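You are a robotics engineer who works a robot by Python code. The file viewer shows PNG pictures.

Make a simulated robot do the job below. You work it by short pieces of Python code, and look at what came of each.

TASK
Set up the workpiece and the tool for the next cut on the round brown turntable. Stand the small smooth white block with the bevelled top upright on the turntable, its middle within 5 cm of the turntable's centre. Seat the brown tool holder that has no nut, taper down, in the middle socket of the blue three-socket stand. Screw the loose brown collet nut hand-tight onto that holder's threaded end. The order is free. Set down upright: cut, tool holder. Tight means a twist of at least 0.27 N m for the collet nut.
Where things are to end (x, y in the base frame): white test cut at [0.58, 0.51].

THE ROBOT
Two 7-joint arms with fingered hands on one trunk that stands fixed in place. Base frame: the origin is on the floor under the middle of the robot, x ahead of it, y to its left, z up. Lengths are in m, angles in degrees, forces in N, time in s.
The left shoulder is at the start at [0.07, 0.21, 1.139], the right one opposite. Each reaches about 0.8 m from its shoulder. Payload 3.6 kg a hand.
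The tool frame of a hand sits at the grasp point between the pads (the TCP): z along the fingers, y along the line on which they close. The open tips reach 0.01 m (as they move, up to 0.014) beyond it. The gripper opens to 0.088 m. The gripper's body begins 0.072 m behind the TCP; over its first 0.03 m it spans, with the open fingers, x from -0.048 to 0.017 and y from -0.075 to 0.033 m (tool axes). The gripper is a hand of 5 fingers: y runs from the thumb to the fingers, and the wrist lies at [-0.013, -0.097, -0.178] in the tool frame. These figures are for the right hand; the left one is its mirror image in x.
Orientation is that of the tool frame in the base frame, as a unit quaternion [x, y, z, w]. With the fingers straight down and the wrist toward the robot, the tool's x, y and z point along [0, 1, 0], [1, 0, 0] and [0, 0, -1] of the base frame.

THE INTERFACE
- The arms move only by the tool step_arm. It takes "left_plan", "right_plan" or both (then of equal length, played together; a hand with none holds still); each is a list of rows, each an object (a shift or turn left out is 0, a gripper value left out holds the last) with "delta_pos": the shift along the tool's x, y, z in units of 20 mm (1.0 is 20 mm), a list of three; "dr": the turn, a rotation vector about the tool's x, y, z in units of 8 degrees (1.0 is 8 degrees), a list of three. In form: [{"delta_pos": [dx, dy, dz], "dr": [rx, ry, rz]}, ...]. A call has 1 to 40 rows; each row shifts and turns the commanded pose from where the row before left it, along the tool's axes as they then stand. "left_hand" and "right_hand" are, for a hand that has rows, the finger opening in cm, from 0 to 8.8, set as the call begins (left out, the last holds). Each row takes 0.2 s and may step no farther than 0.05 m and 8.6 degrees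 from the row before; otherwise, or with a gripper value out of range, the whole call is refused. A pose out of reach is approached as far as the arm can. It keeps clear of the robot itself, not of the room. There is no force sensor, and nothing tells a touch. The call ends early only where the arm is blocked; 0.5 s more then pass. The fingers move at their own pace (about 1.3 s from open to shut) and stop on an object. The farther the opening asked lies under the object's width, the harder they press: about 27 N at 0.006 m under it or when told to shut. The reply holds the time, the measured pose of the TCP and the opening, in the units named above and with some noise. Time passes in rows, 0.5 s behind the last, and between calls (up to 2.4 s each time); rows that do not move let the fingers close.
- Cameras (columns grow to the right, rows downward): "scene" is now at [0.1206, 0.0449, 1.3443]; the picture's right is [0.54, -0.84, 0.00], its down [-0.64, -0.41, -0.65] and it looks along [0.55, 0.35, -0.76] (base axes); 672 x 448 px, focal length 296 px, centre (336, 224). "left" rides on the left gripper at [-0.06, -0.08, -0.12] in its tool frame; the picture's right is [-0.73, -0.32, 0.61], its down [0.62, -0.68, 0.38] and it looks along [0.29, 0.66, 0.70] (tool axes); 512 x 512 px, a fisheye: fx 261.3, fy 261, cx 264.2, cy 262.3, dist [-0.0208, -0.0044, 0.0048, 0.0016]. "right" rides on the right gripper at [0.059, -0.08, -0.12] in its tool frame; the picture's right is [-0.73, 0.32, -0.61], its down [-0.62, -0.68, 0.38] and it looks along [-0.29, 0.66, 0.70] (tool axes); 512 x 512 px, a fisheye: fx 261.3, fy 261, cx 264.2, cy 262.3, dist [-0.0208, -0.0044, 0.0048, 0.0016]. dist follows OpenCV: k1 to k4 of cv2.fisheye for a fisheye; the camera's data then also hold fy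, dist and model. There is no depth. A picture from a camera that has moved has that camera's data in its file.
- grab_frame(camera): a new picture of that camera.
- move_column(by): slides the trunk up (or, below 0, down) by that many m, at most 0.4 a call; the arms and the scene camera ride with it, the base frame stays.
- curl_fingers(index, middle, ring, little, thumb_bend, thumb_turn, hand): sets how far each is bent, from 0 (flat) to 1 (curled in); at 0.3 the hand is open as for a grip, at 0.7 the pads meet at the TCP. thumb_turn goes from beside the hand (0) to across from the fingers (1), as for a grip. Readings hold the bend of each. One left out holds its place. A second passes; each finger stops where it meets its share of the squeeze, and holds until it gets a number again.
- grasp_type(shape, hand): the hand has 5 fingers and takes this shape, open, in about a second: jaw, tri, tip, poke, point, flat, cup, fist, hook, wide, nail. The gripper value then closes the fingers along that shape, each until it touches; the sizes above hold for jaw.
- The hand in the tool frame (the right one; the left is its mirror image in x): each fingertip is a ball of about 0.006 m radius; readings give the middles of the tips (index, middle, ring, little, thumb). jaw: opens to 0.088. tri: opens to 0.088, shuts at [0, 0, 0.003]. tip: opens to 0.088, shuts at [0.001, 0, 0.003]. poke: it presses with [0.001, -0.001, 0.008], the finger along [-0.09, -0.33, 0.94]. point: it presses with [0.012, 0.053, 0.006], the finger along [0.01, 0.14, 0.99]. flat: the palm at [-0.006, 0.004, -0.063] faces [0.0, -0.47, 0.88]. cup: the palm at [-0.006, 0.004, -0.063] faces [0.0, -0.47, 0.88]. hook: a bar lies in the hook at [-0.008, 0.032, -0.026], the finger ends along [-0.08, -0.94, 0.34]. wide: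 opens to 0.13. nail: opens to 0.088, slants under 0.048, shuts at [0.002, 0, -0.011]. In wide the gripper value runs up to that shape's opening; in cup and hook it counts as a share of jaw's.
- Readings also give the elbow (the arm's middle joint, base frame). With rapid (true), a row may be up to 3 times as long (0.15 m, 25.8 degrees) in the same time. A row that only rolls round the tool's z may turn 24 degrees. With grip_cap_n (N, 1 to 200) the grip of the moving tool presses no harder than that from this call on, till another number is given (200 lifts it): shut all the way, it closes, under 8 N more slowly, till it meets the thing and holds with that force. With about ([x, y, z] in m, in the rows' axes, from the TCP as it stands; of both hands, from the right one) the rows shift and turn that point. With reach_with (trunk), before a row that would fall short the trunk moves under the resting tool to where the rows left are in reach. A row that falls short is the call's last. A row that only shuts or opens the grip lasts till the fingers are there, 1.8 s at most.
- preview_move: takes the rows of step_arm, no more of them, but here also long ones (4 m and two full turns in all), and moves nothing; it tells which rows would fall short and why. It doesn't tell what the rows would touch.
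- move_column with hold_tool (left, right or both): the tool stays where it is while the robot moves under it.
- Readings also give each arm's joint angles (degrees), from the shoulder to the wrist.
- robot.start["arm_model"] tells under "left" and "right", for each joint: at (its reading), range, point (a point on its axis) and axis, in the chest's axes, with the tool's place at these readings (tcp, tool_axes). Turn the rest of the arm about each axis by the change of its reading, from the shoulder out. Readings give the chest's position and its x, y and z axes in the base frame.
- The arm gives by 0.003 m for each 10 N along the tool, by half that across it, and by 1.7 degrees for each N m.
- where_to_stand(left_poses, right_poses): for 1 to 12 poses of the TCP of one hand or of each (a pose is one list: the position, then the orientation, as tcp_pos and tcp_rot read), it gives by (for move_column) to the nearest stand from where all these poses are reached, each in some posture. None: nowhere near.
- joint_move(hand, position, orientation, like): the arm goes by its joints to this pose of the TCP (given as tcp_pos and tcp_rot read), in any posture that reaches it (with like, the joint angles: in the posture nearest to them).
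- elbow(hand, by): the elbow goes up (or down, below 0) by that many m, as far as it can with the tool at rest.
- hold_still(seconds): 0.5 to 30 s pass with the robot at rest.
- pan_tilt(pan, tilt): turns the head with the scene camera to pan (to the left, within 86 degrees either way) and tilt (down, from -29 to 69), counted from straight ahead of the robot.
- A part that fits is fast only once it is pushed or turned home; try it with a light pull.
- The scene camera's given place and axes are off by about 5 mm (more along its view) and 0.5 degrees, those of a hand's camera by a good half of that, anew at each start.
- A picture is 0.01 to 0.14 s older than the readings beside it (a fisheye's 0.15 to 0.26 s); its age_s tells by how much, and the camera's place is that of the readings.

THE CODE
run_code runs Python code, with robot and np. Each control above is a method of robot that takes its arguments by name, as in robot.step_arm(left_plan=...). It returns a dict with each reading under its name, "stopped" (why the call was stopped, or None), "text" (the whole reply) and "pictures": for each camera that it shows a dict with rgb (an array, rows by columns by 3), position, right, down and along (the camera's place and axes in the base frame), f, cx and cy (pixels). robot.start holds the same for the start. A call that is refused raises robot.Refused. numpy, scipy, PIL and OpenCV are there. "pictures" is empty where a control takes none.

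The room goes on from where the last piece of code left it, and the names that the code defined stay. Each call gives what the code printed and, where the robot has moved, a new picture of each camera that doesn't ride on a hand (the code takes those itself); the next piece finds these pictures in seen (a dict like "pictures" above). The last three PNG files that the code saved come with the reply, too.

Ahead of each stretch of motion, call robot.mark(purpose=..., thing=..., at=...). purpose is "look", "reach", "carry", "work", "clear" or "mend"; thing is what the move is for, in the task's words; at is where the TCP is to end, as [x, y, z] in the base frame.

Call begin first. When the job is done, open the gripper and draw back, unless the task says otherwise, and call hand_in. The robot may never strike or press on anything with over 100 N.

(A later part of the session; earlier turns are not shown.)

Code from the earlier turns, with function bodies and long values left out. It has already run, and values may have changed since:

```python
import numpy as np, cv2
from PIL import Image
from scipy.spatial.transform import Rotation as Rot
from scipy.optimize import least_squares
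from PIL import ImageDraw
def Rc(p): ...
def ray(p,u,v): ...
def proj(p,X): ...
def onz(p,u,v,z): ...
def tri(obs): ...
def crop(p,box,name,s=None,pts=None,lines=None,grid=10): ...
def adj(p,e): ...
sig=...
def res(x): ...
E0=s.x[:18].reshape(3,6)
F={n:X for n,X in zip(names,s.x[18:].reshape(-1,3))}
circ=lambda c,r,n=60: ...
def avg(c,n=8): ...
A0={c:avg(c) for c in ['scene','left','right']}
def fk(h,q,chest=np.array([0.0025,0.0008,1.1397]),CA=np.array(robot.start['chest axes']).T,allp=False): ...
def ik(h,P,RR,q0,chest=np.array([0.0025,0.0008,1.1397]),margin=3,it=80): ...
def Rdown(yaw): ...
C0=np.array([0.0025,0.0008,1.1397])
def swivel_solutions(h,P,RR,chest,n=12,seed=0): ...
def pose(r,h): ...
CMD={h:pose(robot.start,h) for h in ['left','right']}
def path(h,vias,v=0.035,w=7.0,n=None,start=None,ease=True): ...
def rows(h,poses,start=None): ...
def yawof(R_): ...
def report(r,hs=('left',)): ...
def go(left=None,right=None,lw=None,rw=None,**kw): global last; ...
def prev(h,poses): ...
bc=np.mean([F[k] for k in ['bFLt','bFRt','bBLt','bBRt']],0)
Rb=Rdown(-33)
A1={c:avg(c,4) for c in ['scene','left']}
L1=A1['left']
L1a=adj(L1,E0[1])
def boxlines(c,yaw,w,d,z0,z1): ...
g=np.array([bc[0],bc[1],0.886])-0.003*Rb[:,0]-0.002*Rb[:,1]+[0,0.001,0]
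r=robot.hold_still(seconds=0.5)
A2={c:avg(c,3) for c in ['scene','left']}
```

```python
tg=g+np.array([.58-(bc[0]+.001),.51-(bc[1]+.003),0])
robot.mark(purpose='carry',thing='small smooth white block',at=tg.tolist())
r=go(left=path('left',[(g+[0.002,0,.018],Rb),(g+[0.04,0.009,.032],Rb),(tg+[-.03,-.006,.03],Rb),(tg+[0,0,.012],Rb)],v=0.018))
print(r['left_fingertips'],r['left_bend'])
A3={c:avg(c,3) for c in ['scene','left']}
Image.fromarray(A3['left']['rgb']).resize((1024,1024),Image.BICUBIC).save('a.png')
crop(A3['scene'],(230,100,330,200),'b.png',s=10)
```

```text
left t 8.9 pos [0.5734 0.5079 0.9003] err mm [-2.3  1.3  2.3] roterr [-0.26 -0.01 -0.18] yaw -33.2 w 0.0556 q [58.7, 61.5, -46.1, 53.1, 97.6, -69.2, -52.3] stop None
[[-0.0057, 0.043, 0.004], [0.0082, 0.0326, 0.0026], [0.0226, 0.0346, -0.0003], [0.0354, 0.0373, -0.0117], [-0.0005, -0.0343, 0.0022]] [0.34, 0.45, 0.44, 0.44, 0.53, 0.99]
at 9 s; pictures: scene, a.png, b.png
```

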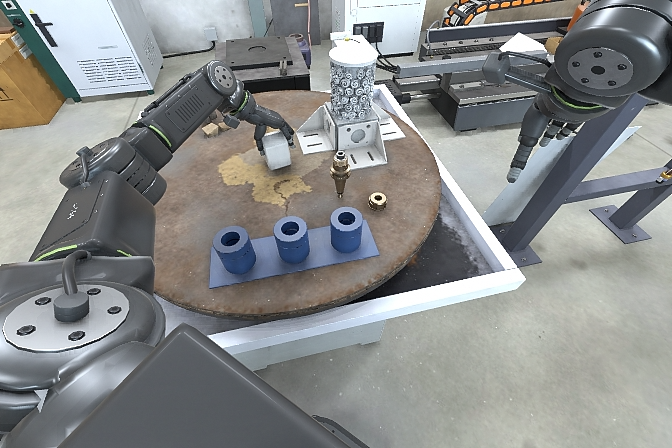

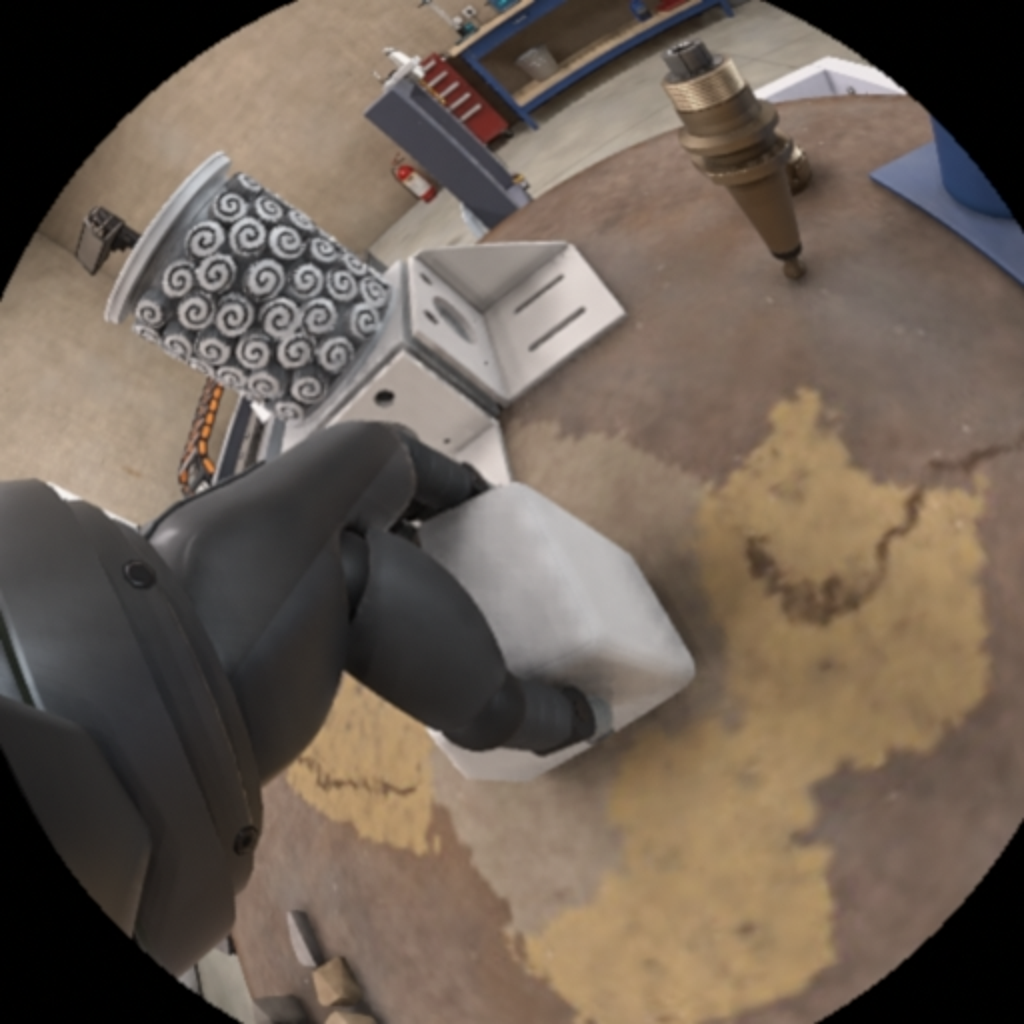

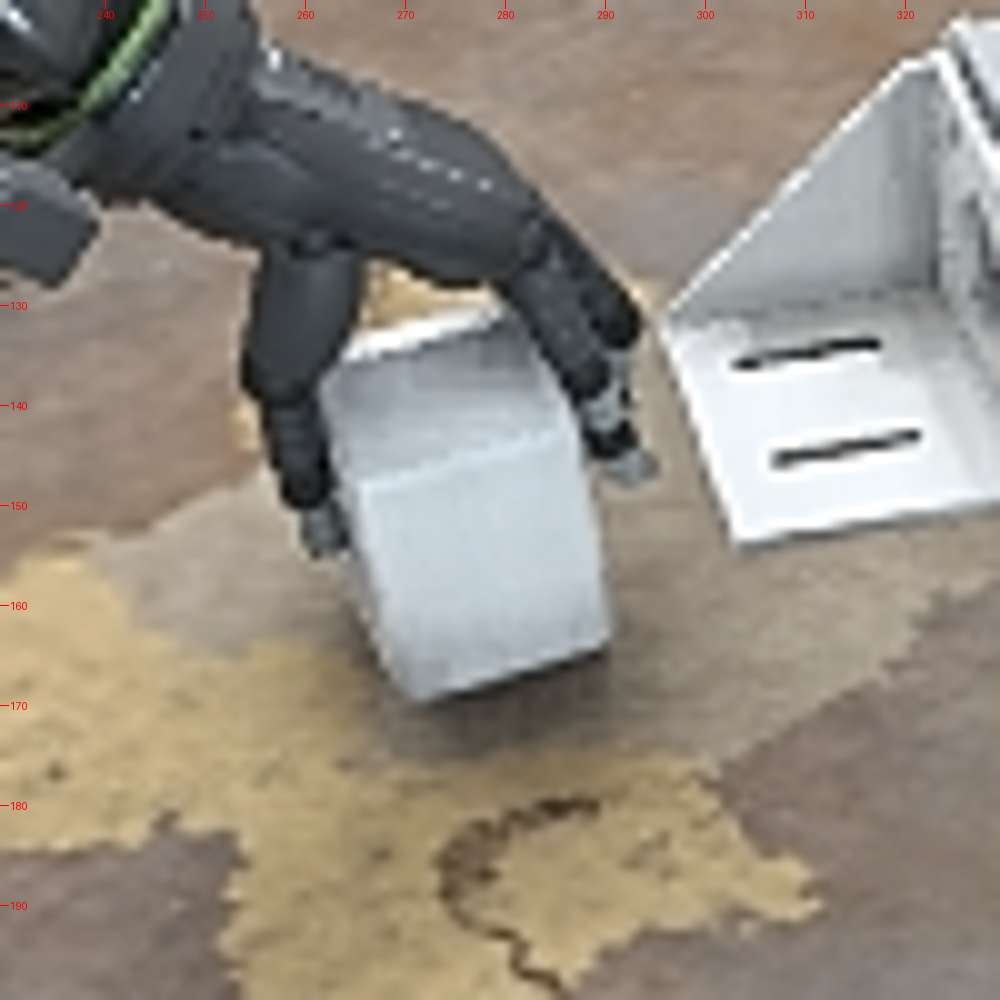

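```python
r=go(left=path('left',[(tg+[0.001,0,-.0012],Rb)],n=4))
robot.mark(purpose='clear',thing='small smooth white block',at=(tg+[0,0,.08]).tolist())
r=go(left=[CMD['left']]*3,lw=8.8)
print(r['left_fingertips'],r['left_bend'])
A4={c:avg(c,6) for c in ['scene','left']}
Image.fromarray(A4['left']['rgb']).resize((1024,1024),Image.BICUBIC).save('a.png')
crop(A4['left'],(310,10,430,160),'b.png',s=8)
```

```text
left t 10.3 pos [0.5767 0.5055 0.8913] err mm [ 0.  -1.1  6.5] roterr [ 0.    0.   -0.28] yaw -33.3 w 0.0541 q [58.3, 60.2, -46.0, 51.4, 97.3, -68.5, -53.5] stop None
left t 12.4 pos [0.5761 0.5064 0.8859] err mm [-0.6 -0.2  1.1] roterr [-0.1  -0.05 -0.18] yaw -33.2 w 0.0811 q [57.5, 60.4, -45.9, 51.7, 97.7, -67.9, -53.6] stop None
[[-0.005, 0.0495, 0.0011], [0.0093, 0.0501, 0.004], [0.0239, 0.0518, 0.0007], [0.0359, 0.0465, -0.0143], [-0.0007, -0.0496, 0.001]] [0.32, 0.3, 0.3, 0.33, 0.33, 0.97]
at 13 s; pictures: scene, a.png, b.png
```

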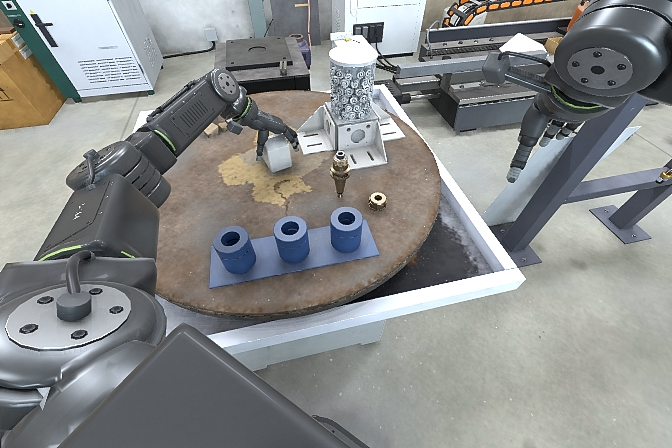

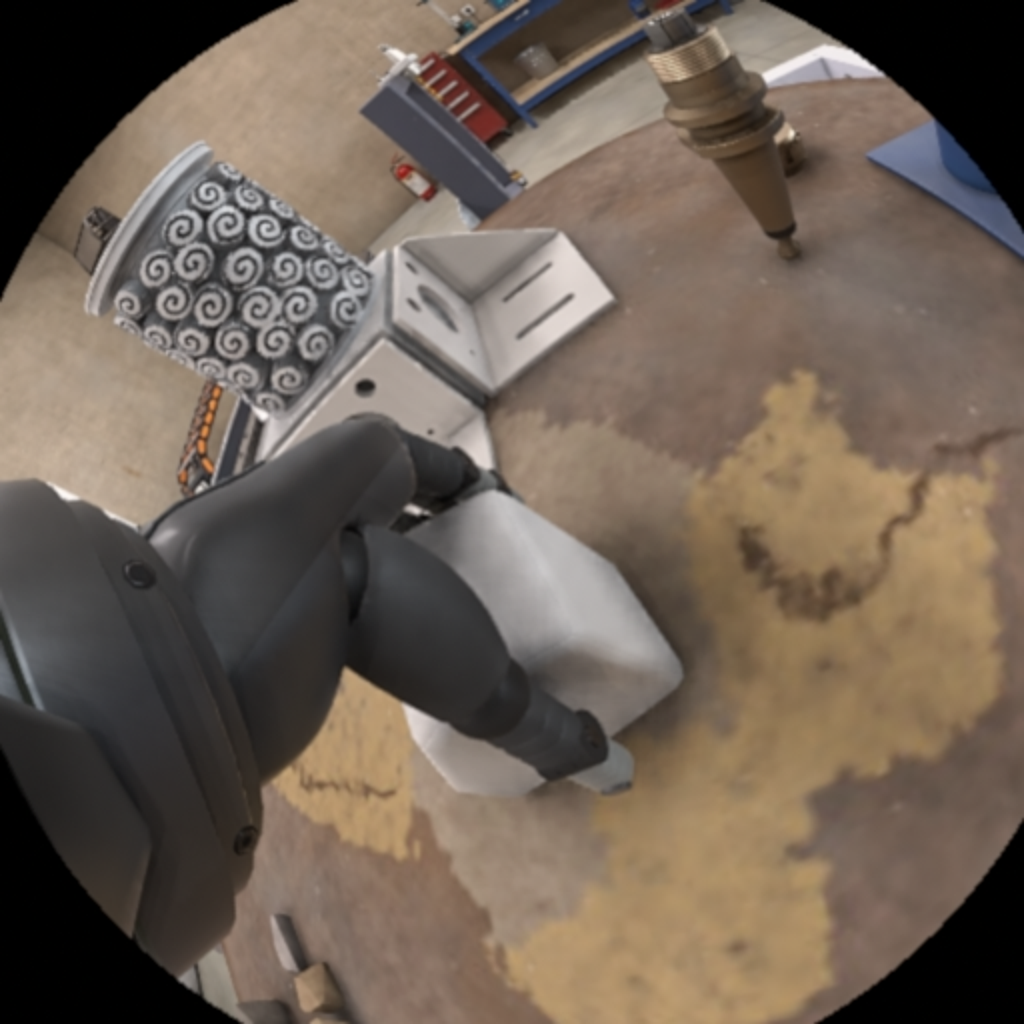

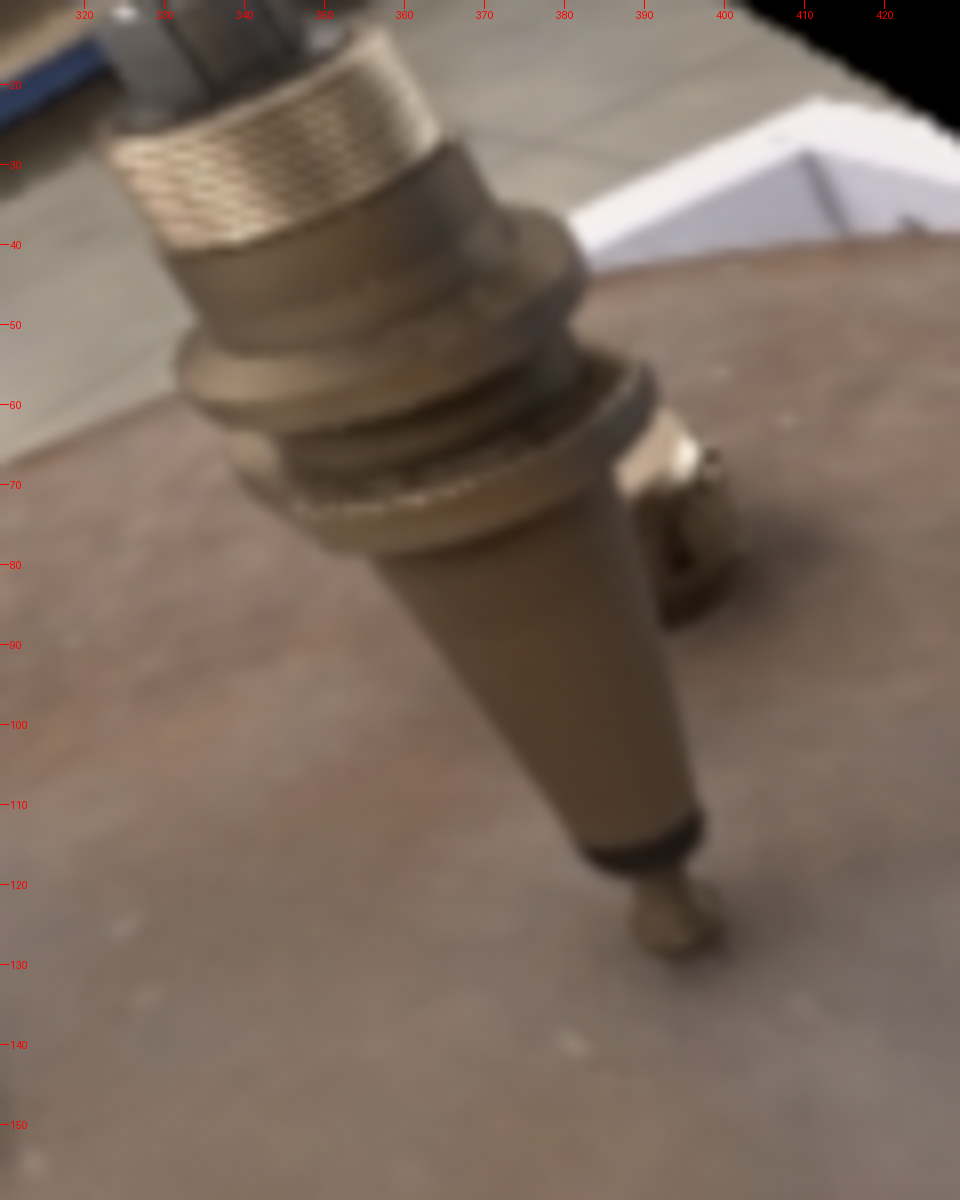

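```python
import warnings; warnings.filterwarnings('ignore')
def Rside(az,ph,roll=0):
    a,p=np.radians([az,ph]); z=np.array([np.cos(p)*np.cos(a),np.cos(p)*np.sin(a),-np.sin(p)]); y=np.array([np.sin(a),-np.cos(a),0])
    return np.stack([np.cross(y,z),y,z],1)@Rot.from_euler('z',roll,degrees=True).as_matrix()
for dz in [.1,.14,.18,.22]:
    ch=C0+[0,0,dz]
    for az,ph in [(70,10),(80,10),(90,10),(75,20),(85,20),(100,20),(85,35),(110,35)]:
        q=swivel_solutions('right',np.array([.375,.303,.935]),Rside(az,ph),ch,n=3)
        print(dz,az,ph,None if q is None else (q.round(0),fk('right',q,ch,allp=True)[2][[3,5]].round(2).tolist()))
    for sgn in [1,-1]:
        q,e=ik('left',np.array([.375,.303,.965]),Rdown(-40),[41,100,-42,130,95,-46,0],ch); out=[]
        for yaw in -40+np.arange(0,181,5)*sgn:
            q2,e=ik('left',np.array([.375,.303,.965]),Rdown(yaw),q,ch)
            if e>1e-3: break
            q=q2; out.append((yaw,q.round(0)))
        print('  left',dz,out[-1])
```

```text
0.1 70 10 (array([ 28., -11., -90.,  78., -52., -58., 169.]), [[0.21, -0.12, 0.98], [0.22, 0.17, 0.95]])
0.1 80 10 (array([ 33.,  -7., -91.,  82., -48., -48., 169.]), [[0.23, -0.15, 0.99], [0.25, 0.15, 0.95]])
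0.1 90 10 (array([ 37.,  -4., -91.,  82., -45., -36., 169.]), [[0.25, -0.16, 1.0], [0.28, 0.13, 0.95]])
0.1 75 20 (array([  49.,  -12., -105.,   84.,  -26.,  -67.,  169.]), [[0.29, -0.12, 1.04], [0.24, 0.16, 0.98]])
0.1 85 20 (array([  53.,   -8., -106.,   86.,  -24.,  -55.,  169.]), [[0.3, -0.14, 1.05], [0.26, 0.14, 0.98]])
0.1 100 20 (array([ 47.,  -2., -94.,  85., -20., -31., 150.]), [[0.29, -0.17, 1.03], [0.31, 0.12, 0.98]])
0.1 85 35 (array([  67.,  -14., -112.,   88.,    1.,  -63.,  162.]), [[0.33, -0.11, 1.12], [0.27, 0.16, 1.03]])
0.1 110 35 (array([  61.,   -4., -101.,   85.,   10.,  -31.,  128.]), [[0.33, -0.16, 1.09], [0.34, 0.13, 1.03]])
  left 0.1 (np.int64(-5), array([ 34.,  94., -60., 140.,  37., -49.,  63.]))
  left 0.1 (np.int64(-150), array([ 115.,   57., -142.,  100.,  133.,  -78., -129.]))
0.14 70 10 (array([ 11., -15., -72.,  70., -75., -40., 169.]), [[0.13, -0.11, 1.0], [0.22, 0.17, 0.95]])
0.14 80 10 (array([ 20.,  -9., -79.,  73., -64., -34., 169.]), [[0.18, -0.13, 1.0], [0.25, 0.15, 0.95]])
0.14 90 10 (array([ 25.,  -6., -80.,  74., -59., -24., 169.]), [[0.2, -0.15, 1.01], [0.28, 0.13, 0.95]])
0.14 75 20 (array([  40.,  -12., -102.,   77.,  -35.,  -60.,  169.]), [[0.26, -0.12, 1.05], [0.24, 0.16, 0.98]])
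0.14 85 20 (array([  44.,   -8., -103.,   79.,  -33.,  -49.,  169.]), [[0.28, -0.14, 1.06], [0.26, 0.14, 0.98]])
0.14 100 20 (array([ 40.,  -3., -92.,  78., -29., -25., 152.]), [[0.27, -0.17, 1.05], [0.31, 0.12, 0.98]])
0.14 85 35 (array([  61.,  -14., -114.,   82.,   -5.,  -60.,  163.]), [[0.32, -0.11, 1.13], [0.27, 0.16, 1.03]])
0.14 110 35 (array([  56.,   -5., -101.,   79.,    4.,  -27.,  128.]), [[0.32, -0.16, 1.11], [0.34, 0.13, 1.03]])
  left 0.14 (np.int64(35), array([ 107.,   70., -144.,  139.,   27.,  -78.,  122.]))
  left 0.14 (np.int64(-170), array([ 108.,   49., -143.,   98.,  127.,  -78., -143.]))
0.18 70 10 None
0.18 80 10 None
0.18 90 10 None
0.18 75 20 (array([ 30., -12., -94.,  68., -47., -51., 169.]), [[0.21, -0.12, 1.06], [0.24, 0.16, 0.98]])
0.18 85 20 (array([ 35.,  -8., -96.,  70., -44., -41., 169.]), [[0.24, -0.14, 1.07], [0.26, 0.14, 0.98]])
0.18 100 20 (array([ 33.,  -5., -86.,  68., -40., -17., 155.]), [[0.24, -0.15, 1.07], [0.31, 0.12, 0.98]])
0.18 85 35 (array([  55.,  -15., -116.,   75.,  -11.,  -55.,  165.]), [[0.3, -0.11, 1.15], [0.27, 0.16, 1.03]])
0.18 110 35 (array([  50.,   -7., -101.,   71.,   -1.,  -21.,  129.]), [[0.3, -0.15, 1.12], [0.34, 0.13, 1.03]])
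  left 0.18 (np.int64(40), array([  99.,   63., -144.,  134.,   25.,  -78.,  133.]))
  left 0.18 (np.int64(-205), array([ 103.,   41., -144.,  100.,  110.,  -78., -160.]))
0.22 70 10 None
0.22 80 10 None
0.22 90 10 None
0.22 75 20 (array([ 12., -17., -71.,  56., -76., -33., 169.]), [[0.14, -0.1, 1.08], [0.24, 0.16, 0.98]])
0.22 85 20 (array([ 20., -12., -78.,  59., -66., -26., 169.]), [[0.18, -0.12, 1.09], [0.26, 0.14, 0.98]])
0.22 100 20 (array([ 21., -11., -70.,  57., -60.,  -4., 156.]), [[0.19, -0.13, 1.09], [0.31, 0.12, 0.98]])
0.22 85 35 (array([  49.,  -16., -117.,   65.,  -17.,  -50.,  168.]), [[0.28, -0.1, 1.16], [0.27, 0.16, 1.03]])
0.22 110 35 (array([ 44.,  -9., -99.,  62.,  -8., -15., 129.]), [[0.27, -0.14, 1.14], [0.34, 0.13, 1.03]])
  left 0.22 (np.int64(45), array([  91.,   56., -143.,  128.,   24.,  -78.,  143.]))
  left 0.22 (np.int64(-220), array([  95.,   39., -141.,  100.,   98.,  -78., -166.]))
at 13 s; pictures: none, as the robot has not moved
```

```python
robot.mark(purpose='clear',thing='small smooth white block',at=(tg+[0,0,.18]).tolist())
r=robot.move_column(by=0.18); last=r
for h in CMD: CMD[h]=(CMD[h][0]+[0,0,.18],CMD[h][1])
report(r,['left','right']); print(r['text'])
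A5={c:avg(c,6) for c in ['scene','left','right']}
Image.fromarray(A5['left']['rgb']).resize((1024,1024),Image.BICUBIC).save('a.png')
crop(adj(A5['scene'],E0[0]),(240,170,400,310),'b.png',s=7,lines=[circ([.58,.51,.85],.05)])
```

```text
left t 15.3 pos [0.5762 0.5069 1.0663] err mm [-0.5  0.3  1.5] roterr [-0.1  -0.05 -0.18] yaw -33.2 w 0.0868 q [57.8, 60.7, -46.3, 52.1, 97.9, -67.9, -53.3] stop None
right t 15.3 pos [0.5361 0.0056 1.2785] err mm [-2.2 -0.1 -1.6] roterr [0.   0.   0.16] yaw 0.2 w 0.0877 q [116.5, 19.3, -97.0, 96.6, 78.8, -80.9, 78.7] stop None
t: 15.3
left_tcp_pos: [0.5762, 0.5069, 1.0663]
left_tcp_rot: [0.88, 0.476, 0.0, 0.001]
left_grip_width: 0.0868
left_shape: jaw
left_bend: [0.33, 0.3, 0.3, 0.33, 0.3, 0.97]
left_fingertips: [[-0.0046, 0.0463, 0.0035], [0.0093, 0.0501, 0.004], [0.0239, 0.0518, 0.0007], [0.0359, 0.0465, -0.0143], [-0.0007, -0.0496, 0.001]]
left_joint angles: [57.8, 60.7, -46.3, 52.1, 97.9, -67.9, -53.3]
left_elbow: [0.2257, 0.4694, 1.2453]
right_tcp_pos: [0.5361, 0.0056, 1.2785]
right_tcp_rot: [0.706, 0.708, 0.0, 0.0]
right_grip_width: 0.0877
right_shape: jaw
right_bend: [0.3, 0.3, 0.3, 0.3, 0.3, 0.97]
right_fingertips: [[0.0053, 0.0491, 0.0016], [-0.0089, 0.0504, 0.0036], [-0.0237, 0.0495, 0.0003], [-0.0361, 0.0482, -0.0154], [0.0005, -0.0496, 0.0006]]
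right_joint angles: [116.5, 19.3, -97.0, 96.6, 78.8, -80.9, 78.7]
right_elbow: [0.3387, -0.2833, 1.4501]
trunk travel left (down, up): [-0.855, 0.085]
chest position: [0.0036, 0.0022, 1.3189]
chest axes: [[1.0, 0.0, -0.0026], [0.0, 1.0, -0.0014], [0.0026, 0.0014, 1.0]]
head pan, tilt: [32.4, 49.1]
at 15 s; pictures: scene, a.png, b.png
```

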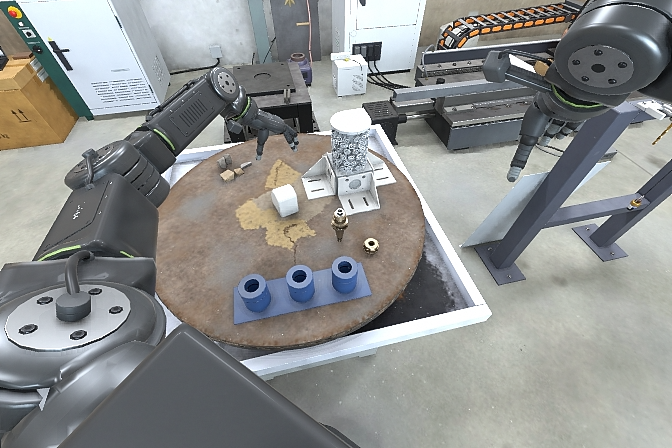

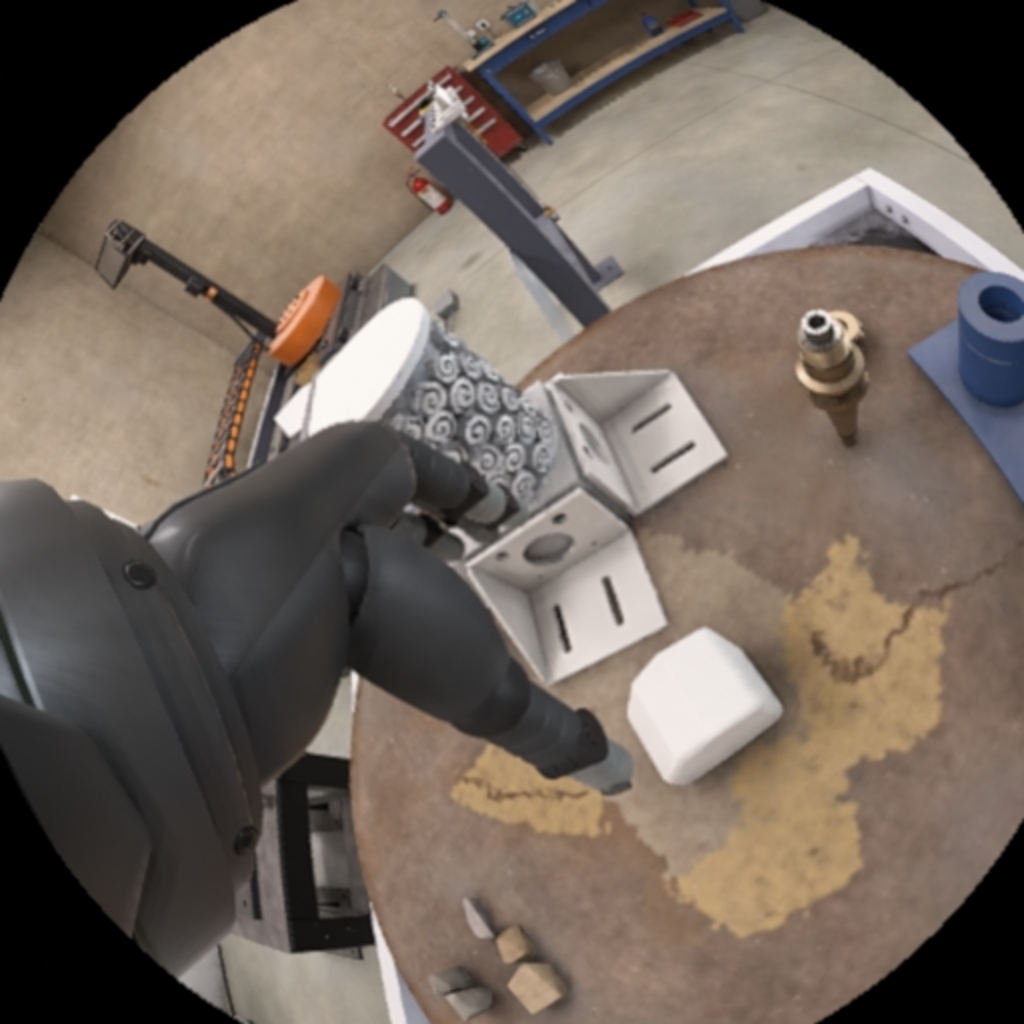

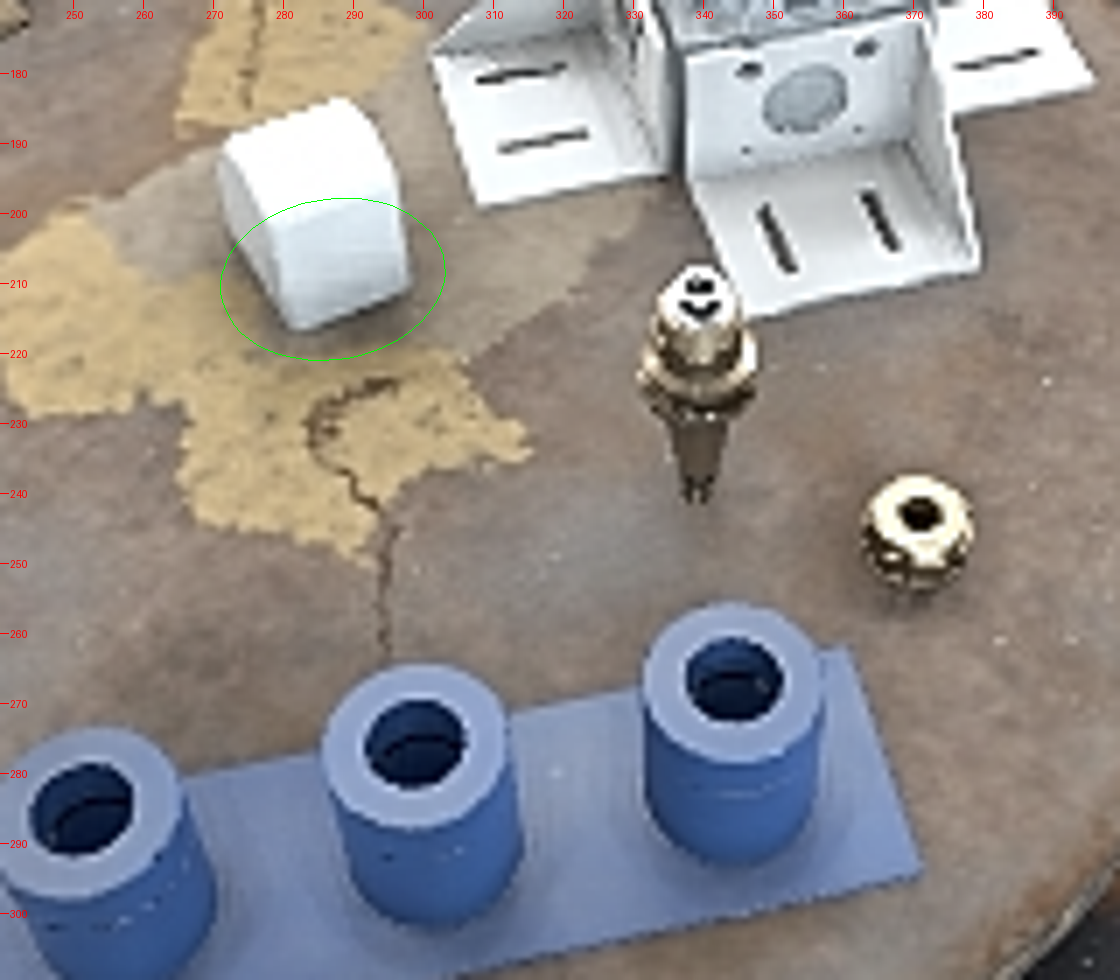

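```python
from scipy.ndimage import map_coordinates, gaussian_filter
def rays(p,uv):
    uv=np.atleast_2d(uv)
    if p.get('model')=='fisheye':
        x=(uv[:,0]-p['cx'])/p['f']; y=(uv[:,1]-p['cy'])/p['fy']; td=np.hypot(x,y)+1e-12; k=p['dist']; th=td
        for _ in range(8): th=td/(1+k[0]*th**2+k[1]*th**4+k[2]*th**6+k[3]*th**8)
        d=np.stack([x/td*np.sin(th),y/td*np.sin(th),np.cos(th)],1)
    else:
        d=np.stack([(uv[:,0]-p['cx'])/p['f'],(uv[:,1]-p['cy'])/p['f'],np.ones(len(uv))],1); d/=np.linalg.norm(d,axis=1,keepdims=True)
    return d@Rc(p).T
def onzs(p,uv,z):
    d=rays(p,uv); return p['position']+d*((z-p['position'][2])/d[:,2])[:,None]
def gray(p): return p.get('rgbf',p['rgb'].astype(float)).mean(2)
def samp(p,X,img=None):
    uv=proj(p,X.reshape(-1,3)); g=gray(p) if img is None else img
    return map_coordinates(g,[uv[:,1],uv[:,0]],order=1,cval=0).reshape(X.shape[:-1])
def circle_edges(p,c,r,sign,band=0.003,n=36,thr=6,angs=None):
    g=gray(p); out=[]
    for a in (np.linspace(0,2*np.pi,n,endpoint=False) if angs is None else np.radians(angs)):
        t=np.linspace(-band,band,41); X=np.array(c)+np.outer(r+t,[np.cos(a),np.sin(a),0]); uv=proj(p,X)
        if uv.min()<2 or uv[:,0].max()>g.shape[1]-3 or uv[:,1].max()>g.shape[0]-3: continue
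        v=map_coordinates(g,[uv[:,1],uv[:,0]],order=3); d=sign*np.gradient(v); i=d.argmax()
        if i<3 or i>37 or sign*(v[-1]-v[0])<thr: continue
        w=np.clip(d-0.5*d[i],0,None); out.append((uv*w[:,None]).sum(0)/w.sum())
    return np.array(out)
V={'S0':('scene',A0['scene']),'L0':('left',A0['left']),'R0':('right',A0['right']),'L1':('left',A1['left']),'L2':('left',A2['left']),'L3':('left',A3['left']),'L4':('left',A4['left']),'S5':('scene',A5['scene']),'L5':('left',A5['left']),'R5':('right',A5['right'])}
EE={'scene':E0[0],'left':E0[1],'right':E0[2]}
xs=np.arange(.2,.8,.001); ys=np.arange(.1,.8,.001); GX,GY=np.meshgrid(xs,ys,indexing='ij')
def rect(p,z=.85): return samp(p,np.stack([GX,GY,np.full_like(GX,z)],-1))
RT={k:rect(adj(p,EE[c])) for k,(c,p) in V.items()}
mos=np.vstack([np.hstack([RT[k][::-1,::-1] for k in ks]) for ks in (['S0','L0','R0','L1','L2'],['L3','L4','S5','L5','R5'])])
Image.fromarray(mos.clip(0,255).astype(np.uint8)).resize((1750,600)).save('a.png')
```

```text
at 15 s; pictures: a.png
```

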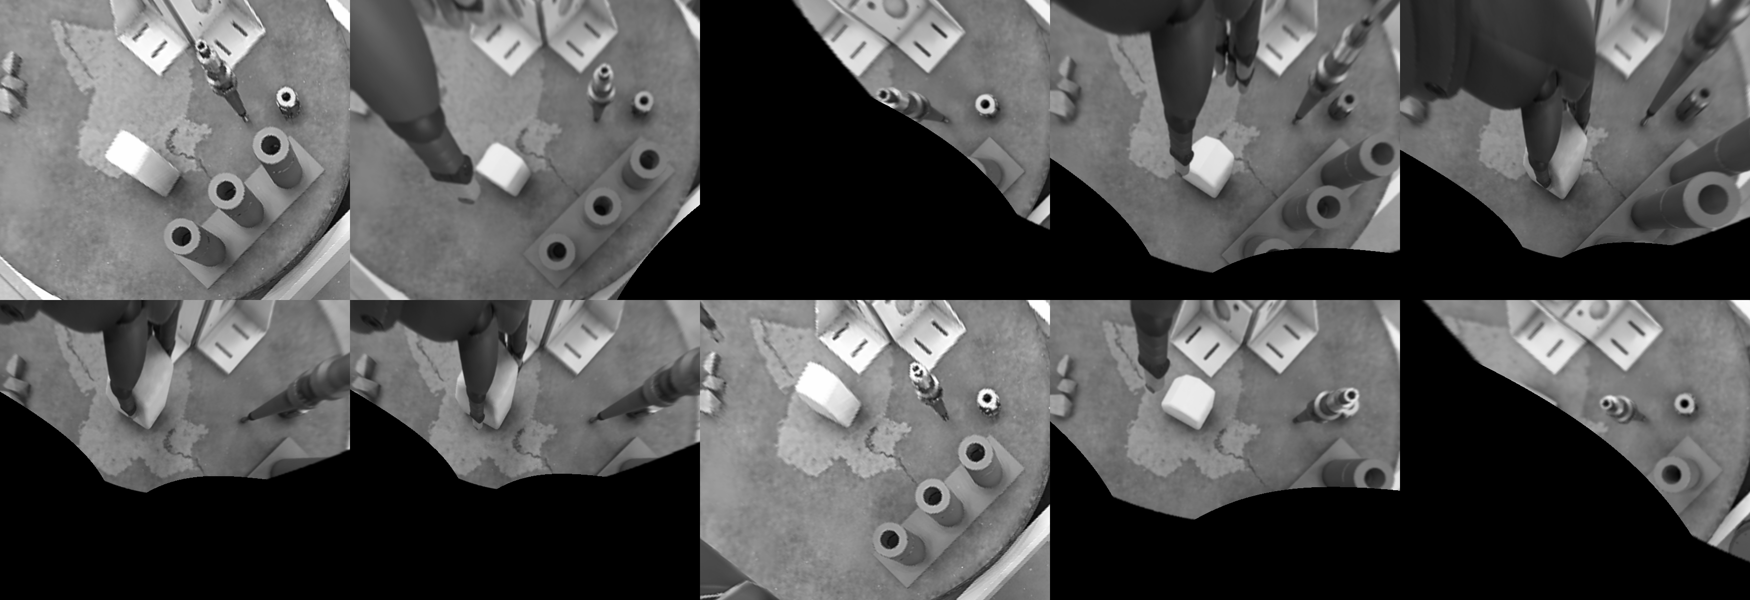

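```python
import itertools
def bp(im): return (gaussian_filter(im,1.3)-gaussian_filter(im,7)).astype(np.float32)
plate=np.array([F[k][:2] for k in ['plateFR','plateNR','plateNL','plateFL']],np.float32)
def table_ok(x,y):
    if np.hypot(x-.58,y-.51)>.385: return False
    if cv2.pointPolygonTest(plate,(float(x),float(y)),True)>-.022: return False
    if x>.615 and .22<y<.6 and x-.615>-0.0 and np.hypot(x-.78,y-.41)<.2: return False
    if np.hypot(x-.583,y-.219)<.05 or np.hypot(x-.559,y-.307)<.03: return False
    return True
def match(ka,kb,RT,EEv,h=18,s=7,step=18,thr=.86):
    a,b=bp(RT[ka]),bp(RT[kb]); out=[]
    for i in range(h+s,len(xs)-h-s,step):
        for j in range(h+s,len(ys)-h-s,step):
            if not table_ok(xs[i],ys[j]): continue
            ra=RT[ka][i-h:i+h+1,j-h:j+h+1]; rb=RT[kb][i-h-s:i+h+s+1,j-h-s:j+h+s+1]
            if ra.min()<55 or rb.min()<55 or ra.max()>215 or rb.max()>215: continue
            t=a[i-h:i+h+1,j-h:j+h+1]
            if t.std()<1.0: continue
            m=cv2.matchTemplate(b[i-h-s:i+h+s+1,j-h-s:j+h+s+1],t,cv2.TM_CCOEFF_NORMED)
            u,v=np.unravel_index(m.argmax(),m.shape)
            if m[u,v]<thr or min(u,v)==0 or max(u,v)==2*s: continue
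            H=np.array([[m[u+1,v]-2*m[u,v]+m[u-1,v],(m[u+1,v+1]-m[u+1,v-1]-m[u-1,v+1]+m[u-1,v-1])/4],[0,m[u,v+1]-2*m[u,v]+m[u,v-1]]]);H[1,0]=H[0,1]
            if np.linalg.eigvalsh(H).max()>-.012: continue
            d=-np.linalg.solve(H,[(m[u+1,v]-m[u-1,v])/2,(m[u,v+1]-m[u,v-1])/2])
            Xa=np.array([xs[i],ys[j],.85]); Xb=Xa+[(u-s+d[0])*.001,(v-s+d[1])*.001,0]
            out.append(np.concatenate([proj(EEv[ka],Xa)[0],proj(EEv[kb],Xb)[0]]))
    return np.array(out)
VA={k:adj(p,EE[c]) for k,(c,p) in V.items()}
M={}
for ka,kb in itertools.combinations(V,2):
    m=match(ka,kb,RT,VA)
    if len(m)>=3: M[ka,kb]=m
print({k:len(v) for k,v in M.items()})
CIRC={'sockR':[*F['sockR'],.0165],'sockM':[*F['sockM'],.0165],'sockL':[*F['sockL'],.0165],'nut':[*F['nut_top'],.008],'htop':[*F['hold_top'],.0052]}
use={'sockR':['S0','L0','L1','L2','S5','R5'],'sockM':['S0','L0','L1','L2','S5'],'sockL':['S0','L0','S5'],'nut':['S0','L0','R0','L1','S5','R5'],'htop':['S0','L0','R0','L5','S5','R5']}
def refit_edges(name,k,c=None,band=.004):
    c=np.array(CIRC[name] if c is None else c); p=VA[k]
    for it in range(3):
        e=circle_edges(p,c[:3],c[3],1,band=band if it==0 else min(band,.003))
        if len(e)<12: return None
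        X=onzs(p,e,c[2])[:,:2]
        s=least_squares(lambda x:np.linalg.norm(X-x[:2],axis=1)-x[2],c[[0,1,3]],loss='soft_l1',f_scale=.0003); c[[0,1,3]]=s.x
    print(name,k,c,len(e),round(np.std(s.fun)*1000,2)); return e
ED={}
for n in use:
    for k in use[n]:
        e=refit_edges(n,k,band=.005 if n[0]=='s' else .0035)
        if e is not None: ED[n,k]=e
```

```text
{('S0', 'L0'): 314, ('S0', 'R0'): 55, ('S0', 'L1'): 143, ('S0', 'L2'): 31, ('S0', 'L3'): 81, ('S0', 'L4'): 43, ('S0', 'S5'): 424, ('S0', 'L5'): 200, ('S0', 'R5'): 53, ('L0', 'R0'): 52, ('L0', 'L1'): 115, ('L0', 'L2'): 22, ('L0', 'L3'): 36, ('L0', 'S5'): 259, ('L0', 'L5'): 103, ('L0', 'R5'): 51, ('R0', 'L1'): 10, ('R0', 'S5'): 53, ('R0', 'L5'): 45, ('R0', 'R5'): 62, ('L1', 'L2'): 130, ('L1', 'L3'): 95, ('L1', 'L4'): 77, ('L1', 'S5'): 83, ('L1', 'L5'): 118, ('L2', 'S5'): 16, ('L2', 'L5'): 33, ('L3', 'L4'): 145, ('L3', 'S5'): 83, ('L3', 'L5'): 149, ('L3', 'R5'): 9, ('L4', 'S5'): 48, ('L4', 'L5'): 97, ('S5', 'L5'): 219, ('S5', 'R5'): 55, ('L5', 'R5'): 14}
sockR S0 [0.4518 0.2257 0.9237 0.0167] 36 0.24
sockR L0 [0.4516 0.2254 0.9237 0.0165] 36 0.11
sockR L1 [0.4484 0.2299 0.9237 0.0164] 36 0.14
sockR S5 [0.4543 0.2258 0.9237 0.0167] 36 0.31
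sockR R5 [0.4519 0.2309 0.9237 0.0167] 36 0.19
sockM S0 [0.3742 0.3022 0.9231 0.0167] 36 0.3
sockM L0 [0.3747 0.3026 0.9231 0.0165] 36 0.18
sockM L1 [0.3722 0.3062 0.9231 0.0166] 36 0.07
sockM L2 [0.3717 0.3098 0.9231 0.0164] 36 0.09
sockM S5 [0.3765 0.3027 0.9231 0.0167] 36 0.33
sockL S0 [0.2972 0.3798 0.9211 0.0168] 36 0.25
sockL L0 [0.2976 0.3803 0.9211 0.0164] 36 0.25
sockL S5 [0.2993 0.3803 0.9211 0.0168] 36 0.32
nut S0 [0.5831 0.2182 0.8738 0.0085] 36 0.26
nut L0 [0.5832 0.2188 0.8738 0.0081] 36 0.17
nut R0 [0.5833 0.2186 0.8738 0.0085] 36 0.13
nut S5 [0.5867 0.2185 0.8738 0.0085] 36 0.41
nut R5 [0.5872 0.2232 0.8738 0.0082] 36 0.21
htop S0 [0.5589 0.3068 0.9766 0.0053] 33 0.43
htop L0 [0.5587 0.3075 0.9766 0.0045] 36 0.2
htop R0 [0.5585 0.3066 0.9766 0.0051] 31 0.42
htop L5 [0.5586 0.3102 0.9766 0.005 ] 36 0.17
htop S5 [0.5618 0.3073 0.9766 0.0051] 36 0.49
at 15 s; pictures: none, as the robot has not moved
```

```python
def solveBA(V,M,ED,CIRC,EE,vs=(.0005,.08),verbose=True):
    cn=['scene','left','right']; vk=list(V); nn=list(CIRC)
    x0=np.concatenate([EE[c] for c in cn]+[np.zeros(6*len(vk)),[.85]]+[CIRC[n] for n in nn])
    vsig=np.array([vs[0]]*3+[np.radians(vs[1])]*3)
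    def unpack(x):
        E=dict(zip(cn,x[:18].reshape(3,6))); D=x[18:18+6*len(vk)].reshape(-1,6); o=18+6*len(vk)
        C=dict(zip(nn,x[o+1:].reshape(-1,4)))
        return E,D,x[o],C,{k:adj(V[k][1],E[V[k][0]]+d) for k,d in zip(vk,D)}
    def res(x):
        E,D,zt,C,W=unpack(x)
        r=[(x[:18].reshape(3,6)/sig).ravel(),(D/vsig).ravel()]
        for (a,b),m in M.items():
            m=m[::max(1,len(m)//40)]
            d=(onzs(W[a],m[:,:2],zt)-onzs(W[b],m[:,2:],zt))[:,:2]/.0006
            r.append((d/np.sqrt(1+(d/1.5)**2)**.5).ravel()*.5)
        for (n,k),e in ED.items():
            c=C[n]; d=np.linalg.norm(onzs(W[k],e,c[2])[:,:2]-c[:2],axis=1)-c[3]
            r.append((d-.8*d.mean())/.0008)
        r.append([(C['sockR'][2]-C['sockM'][2])/.0001,(C['sockL'][2]-C['sockM'][2])/.0001])
        return np.concatenate(r)
    s=least_squares(res,x0,x_scale=1e-3)
    E,D,zt,C,W=unpack(s.x)
    if verbose:
        print('cost',s.cost,len(s.fun),'zt',zt)
        for c in cn: print(c,(E[c][:3]*1000).round(1),np.degrees(E[c][3:]).round(2))
        for k,d in zip(vk,D): print(k,(Rc(V[k][1])@d[:3]*1000).round(1),np.degrees(Rc(V[k][1])@d[3:]).round(2))
        for n in nn: print(n,C[n])
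    return E,zt,C,W
EE,zt,CIRC2,VA=solveBA(V,M,ED,CIRC,EE)
```

```text
cost 136.42749951465575 4026 zt 0.8423325323237055
scene [-0.1 -0.7 -8.2] [-0.59  0.23  0.33]
left [ 0.1  1.6 -4.2] [-0.12  0.01  0.22]
right [-1.3 -2.7  5.2] [-0.41 -0.17  0.15]
S0 [ 0.1 -0.1 -0.3] [ 0.    0.02 -0.02]
L0 [-0.4 -0.   0.8] [-0.01  0.04  0.03]
R0 [-0.1  0.4  1.2] [ 0.1  -0.06 -0.01]
L1 [-0.1  0.   1. ] [ 0.12 -0.01 -0.01]
L2 [ 0.4 -0.5 -0.5] [-0.02 -0.02 -0.11]
L3 [-0.1  0.4 -0.3] [0.01 0.03 0.01]
L4 [-0.4 -0.7  0.2] [-0.05  0.04 -0.01]
S5 [-0.2  0.1  0.3] [-0.01  0.    0.  ]
L5 [ 0.5  0.7 -1.2] [-0.06 -0.07  0.08]
R5 [ 0.3 -0.3 -1.2] [-0.09  0.09 -0.01]
sockR [0.4509 0.2278 0.9193 0.0168]
sockM [0.3729 0.3058 0.9193 0.0168]
sockL [0.2948 0.384  0.9193 0.0168]
nut [0.5862 0.2205 0.8651 0.0085]
htop [0.5616 0.31   0.9707 0.005 ]
at 15 s; pictures: none, as the robot has not moved
```

```python
CIRC={k:list(v) for k,v in CIRC2.items()}
def sideview(p,c,z0,z1,w=.035,s=7000,name=None):
    # resample on the vertical plane through c that faces the camera
    d=np.array([c[0],c[1],0])-p['position']*[1,1,0]; d/=np.linalg.norm(d); t=np.array([d[1],-d[0],0])
    a=np.arange(-w,w,1/s); z=np.arange(z1,z0,-1/s); A_,Z=np.meshgrid(a,z)
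    X=np.array([c[0],c[1],0])+A_[...,None]*t+Z[...,None]*np.array([0,0,1.])
    uv=proj(p,X.reshape(-1,3)); im=np.stack([map_coordinates(p.get('rgbf',p['rgb'].astype(float))[...,k],[uv[:,1],uv[:,0]],order=3) for k in range(3)],-1).reshape(*A_.shape,3)
    im=Image.fromarray(im.clip(0,255).astype(np.uint8)); dr=ImageDraw.Draw(im)
    for zz in np.arange(np.ceil(z0*200)/200,z1,.005):
        y=(z1-zz)*s; dr.line([0,y,15,y],fill=(255,0,0)); dr.text((18,y-5),f'{zz:.3f}',fill=(255,0,0))
    for aa in np.arange(-np.floor(w*200)/200,w,.005):
        x=(aa+w)*s; dr.line([x,0,x,12],fill=(255,0,0)); dr.text((x-6,13),f'{aa*1000:.0f}',fill=(255,0,0))
    dr.line([w*s,0,w*s,im.size[1]],fill=(0,255,0))
    if name: im.save(name)
    return im
def hcat(ims,name):
    W=sum(i.size[0] for i in ims); H=max(i.size[1] for i in ims); o=Image.new('RGB',(W,H)); x=0
    for i in ims: o.paste(i,(x,0)); x+=i.size[0]
    o.save(name)
hc=CIRC['htop']
hcat([sideview(VA[k],hc,.83,.985) for k in ['L2','L3','L4']],'a.png')
hcat([sideview(VA[k],CIRC['nut'],.825,.885) for k in ['L2','L1','R0']],'b.png')
robot.mark(purpose='reach',thing='brown tool holder',at=[hc[0],hc[1],.945])
r=robot.grasp_type(shape='tri',hand='left'); last=r; report(r); print(r['left_fingertips'],r['left_bend'])
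```

```text
left t 16.2 pos [0.5754 0.5067 1.0671] err mm [-1.3  0.1  2.3] roterr [-0.1  -0.05 -0.13] yaw -33.1 w 0.0881 q [58.0, 60.8, -46.3, 52.2, 97.8, -68.0, -53.2] stop None
[[-0.007, 0.0488, 0.0015], [0.0078, 0.05, 0.0038], [0.0212, -0.0063, -0.0421], [0.0313, -0.0084, -0.046], [-0.0007, -0.0496, 0.001]] [0.3, 0.3, 0.92, 0.92, 0.3, 0.97]
at 16 s; pictures: scene, a.png, b.png
```

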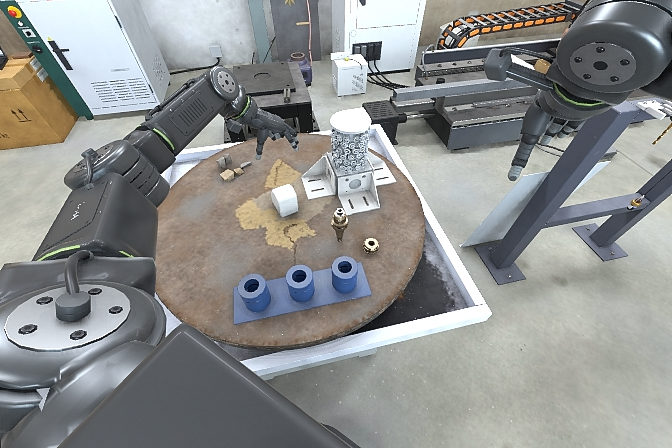

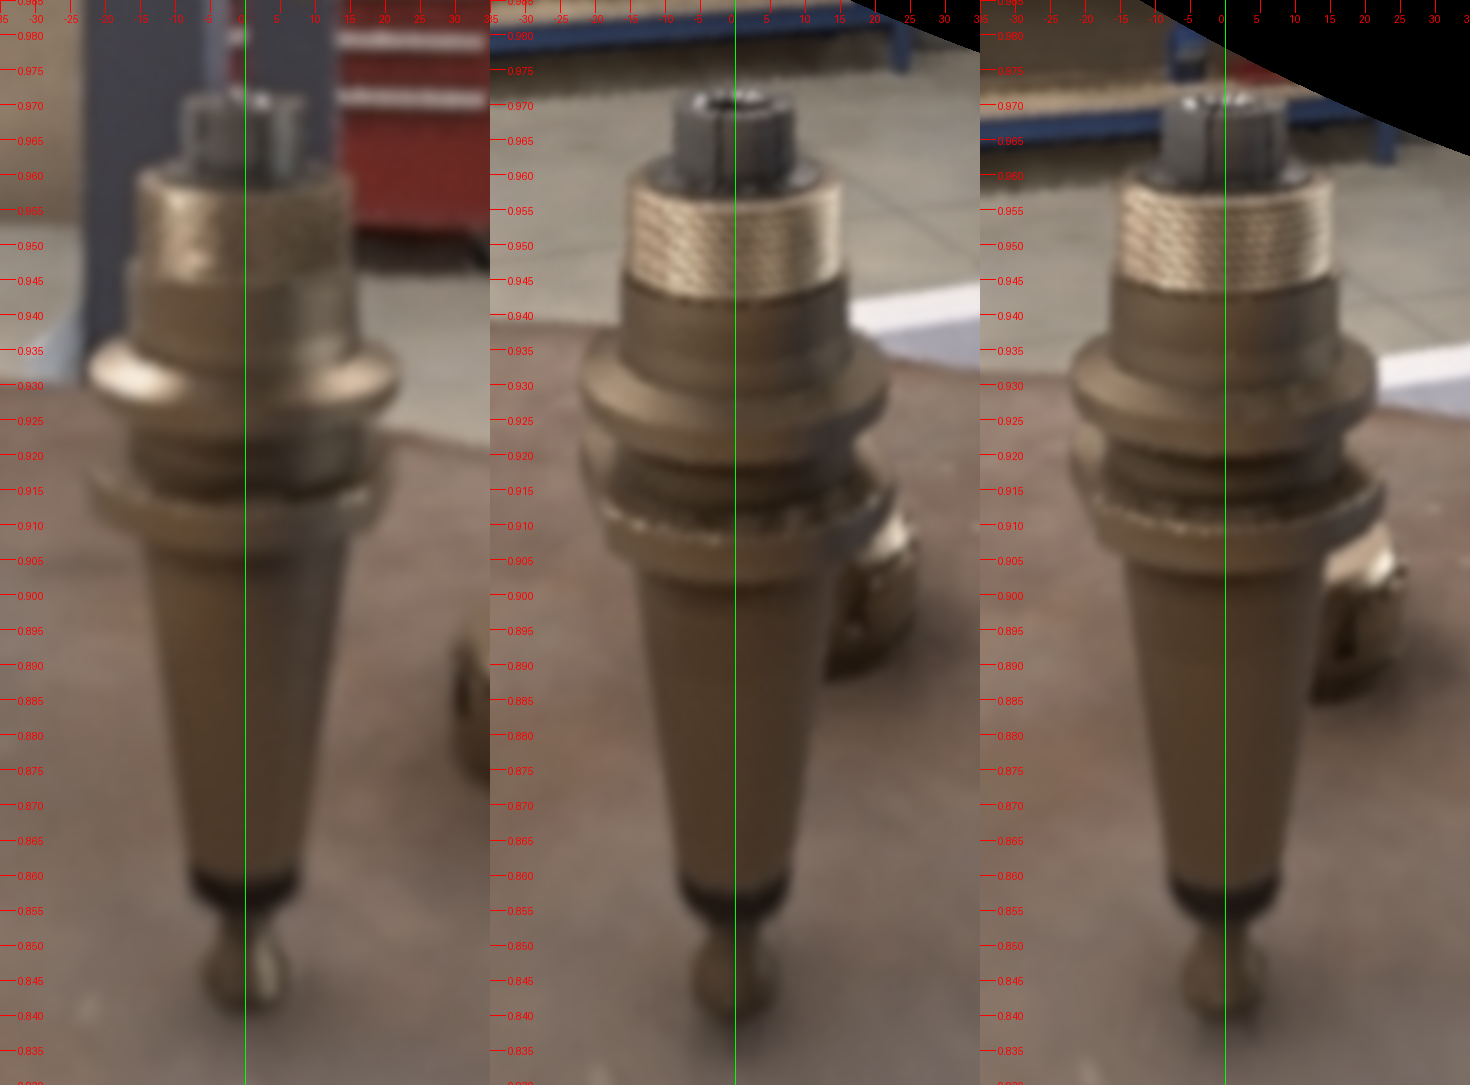

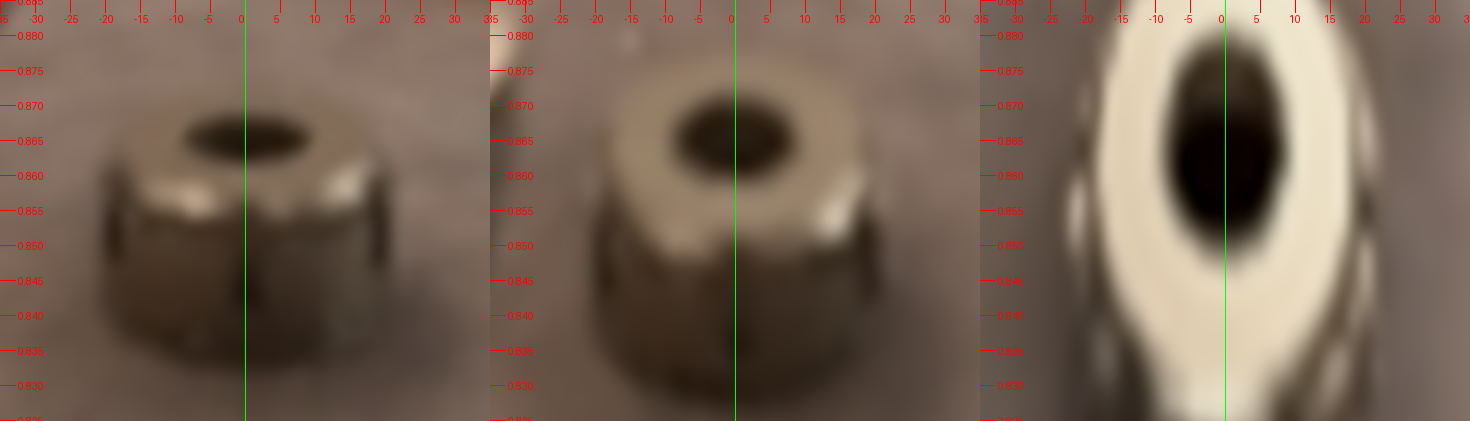

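```python
Rh=Rdown(-55)
H=np.array([hc[0],hc[1],0])
pl=path('left',[(np.array([.566,.39,1.045]),Rdown(-46)),(H+[0.0005,0,.998],Rh)],v=.03)
r=go(left=pl,lw=6.0); print(r['left_fingertips'])
def addview(k,c,n=6):
    p=avg(c,n); V[k]=(c,p); VA[k]=adj(p,EE[c]); return VA[k]
p=addview('L6','left')
Image.fromarray(p['rgb']).resize((1024,1024),Image.BICUBIC).save('a.png')
def holder_lines(c,dz=0):
    return [circ([c[0],c[1],z+dz],r_) for z,r_ in [(.9707,.0087),(.9707,.005),(.960,.0152),(.946,.0163),(.930,.022),(.9135,.022),(.86,.008)]]
uv=proj(p,H+[0,0,.93])[0].astype(int)
crop(p,(uv[0]-70,uv[1]-70,uv[0]+70,uv[1]+70),'b.png',s=7,lines=holder_lines(hc))
```

```text
left t 18.8 pos [0.5606 0.3086 0.9993] err mm [-1.5 -1.4  1.3] roterr [0.15 0.29 0.02] yaw -55.0 w 0.061 q [47.3, 54.8, -50.6, 78.5, 92.8, -60.0, -46.5] stop None
[[-0.0068, 0.0363, 0.0047], [0.0077, 0.0358, 0.0029], [0.0215, -0.0061, -0.0462], [0.0309, -0.0067, -0.0517], [-0.0007, -0.0371, 0.0033]]
at 19 s; pictures: scene, a.png, b.png
```

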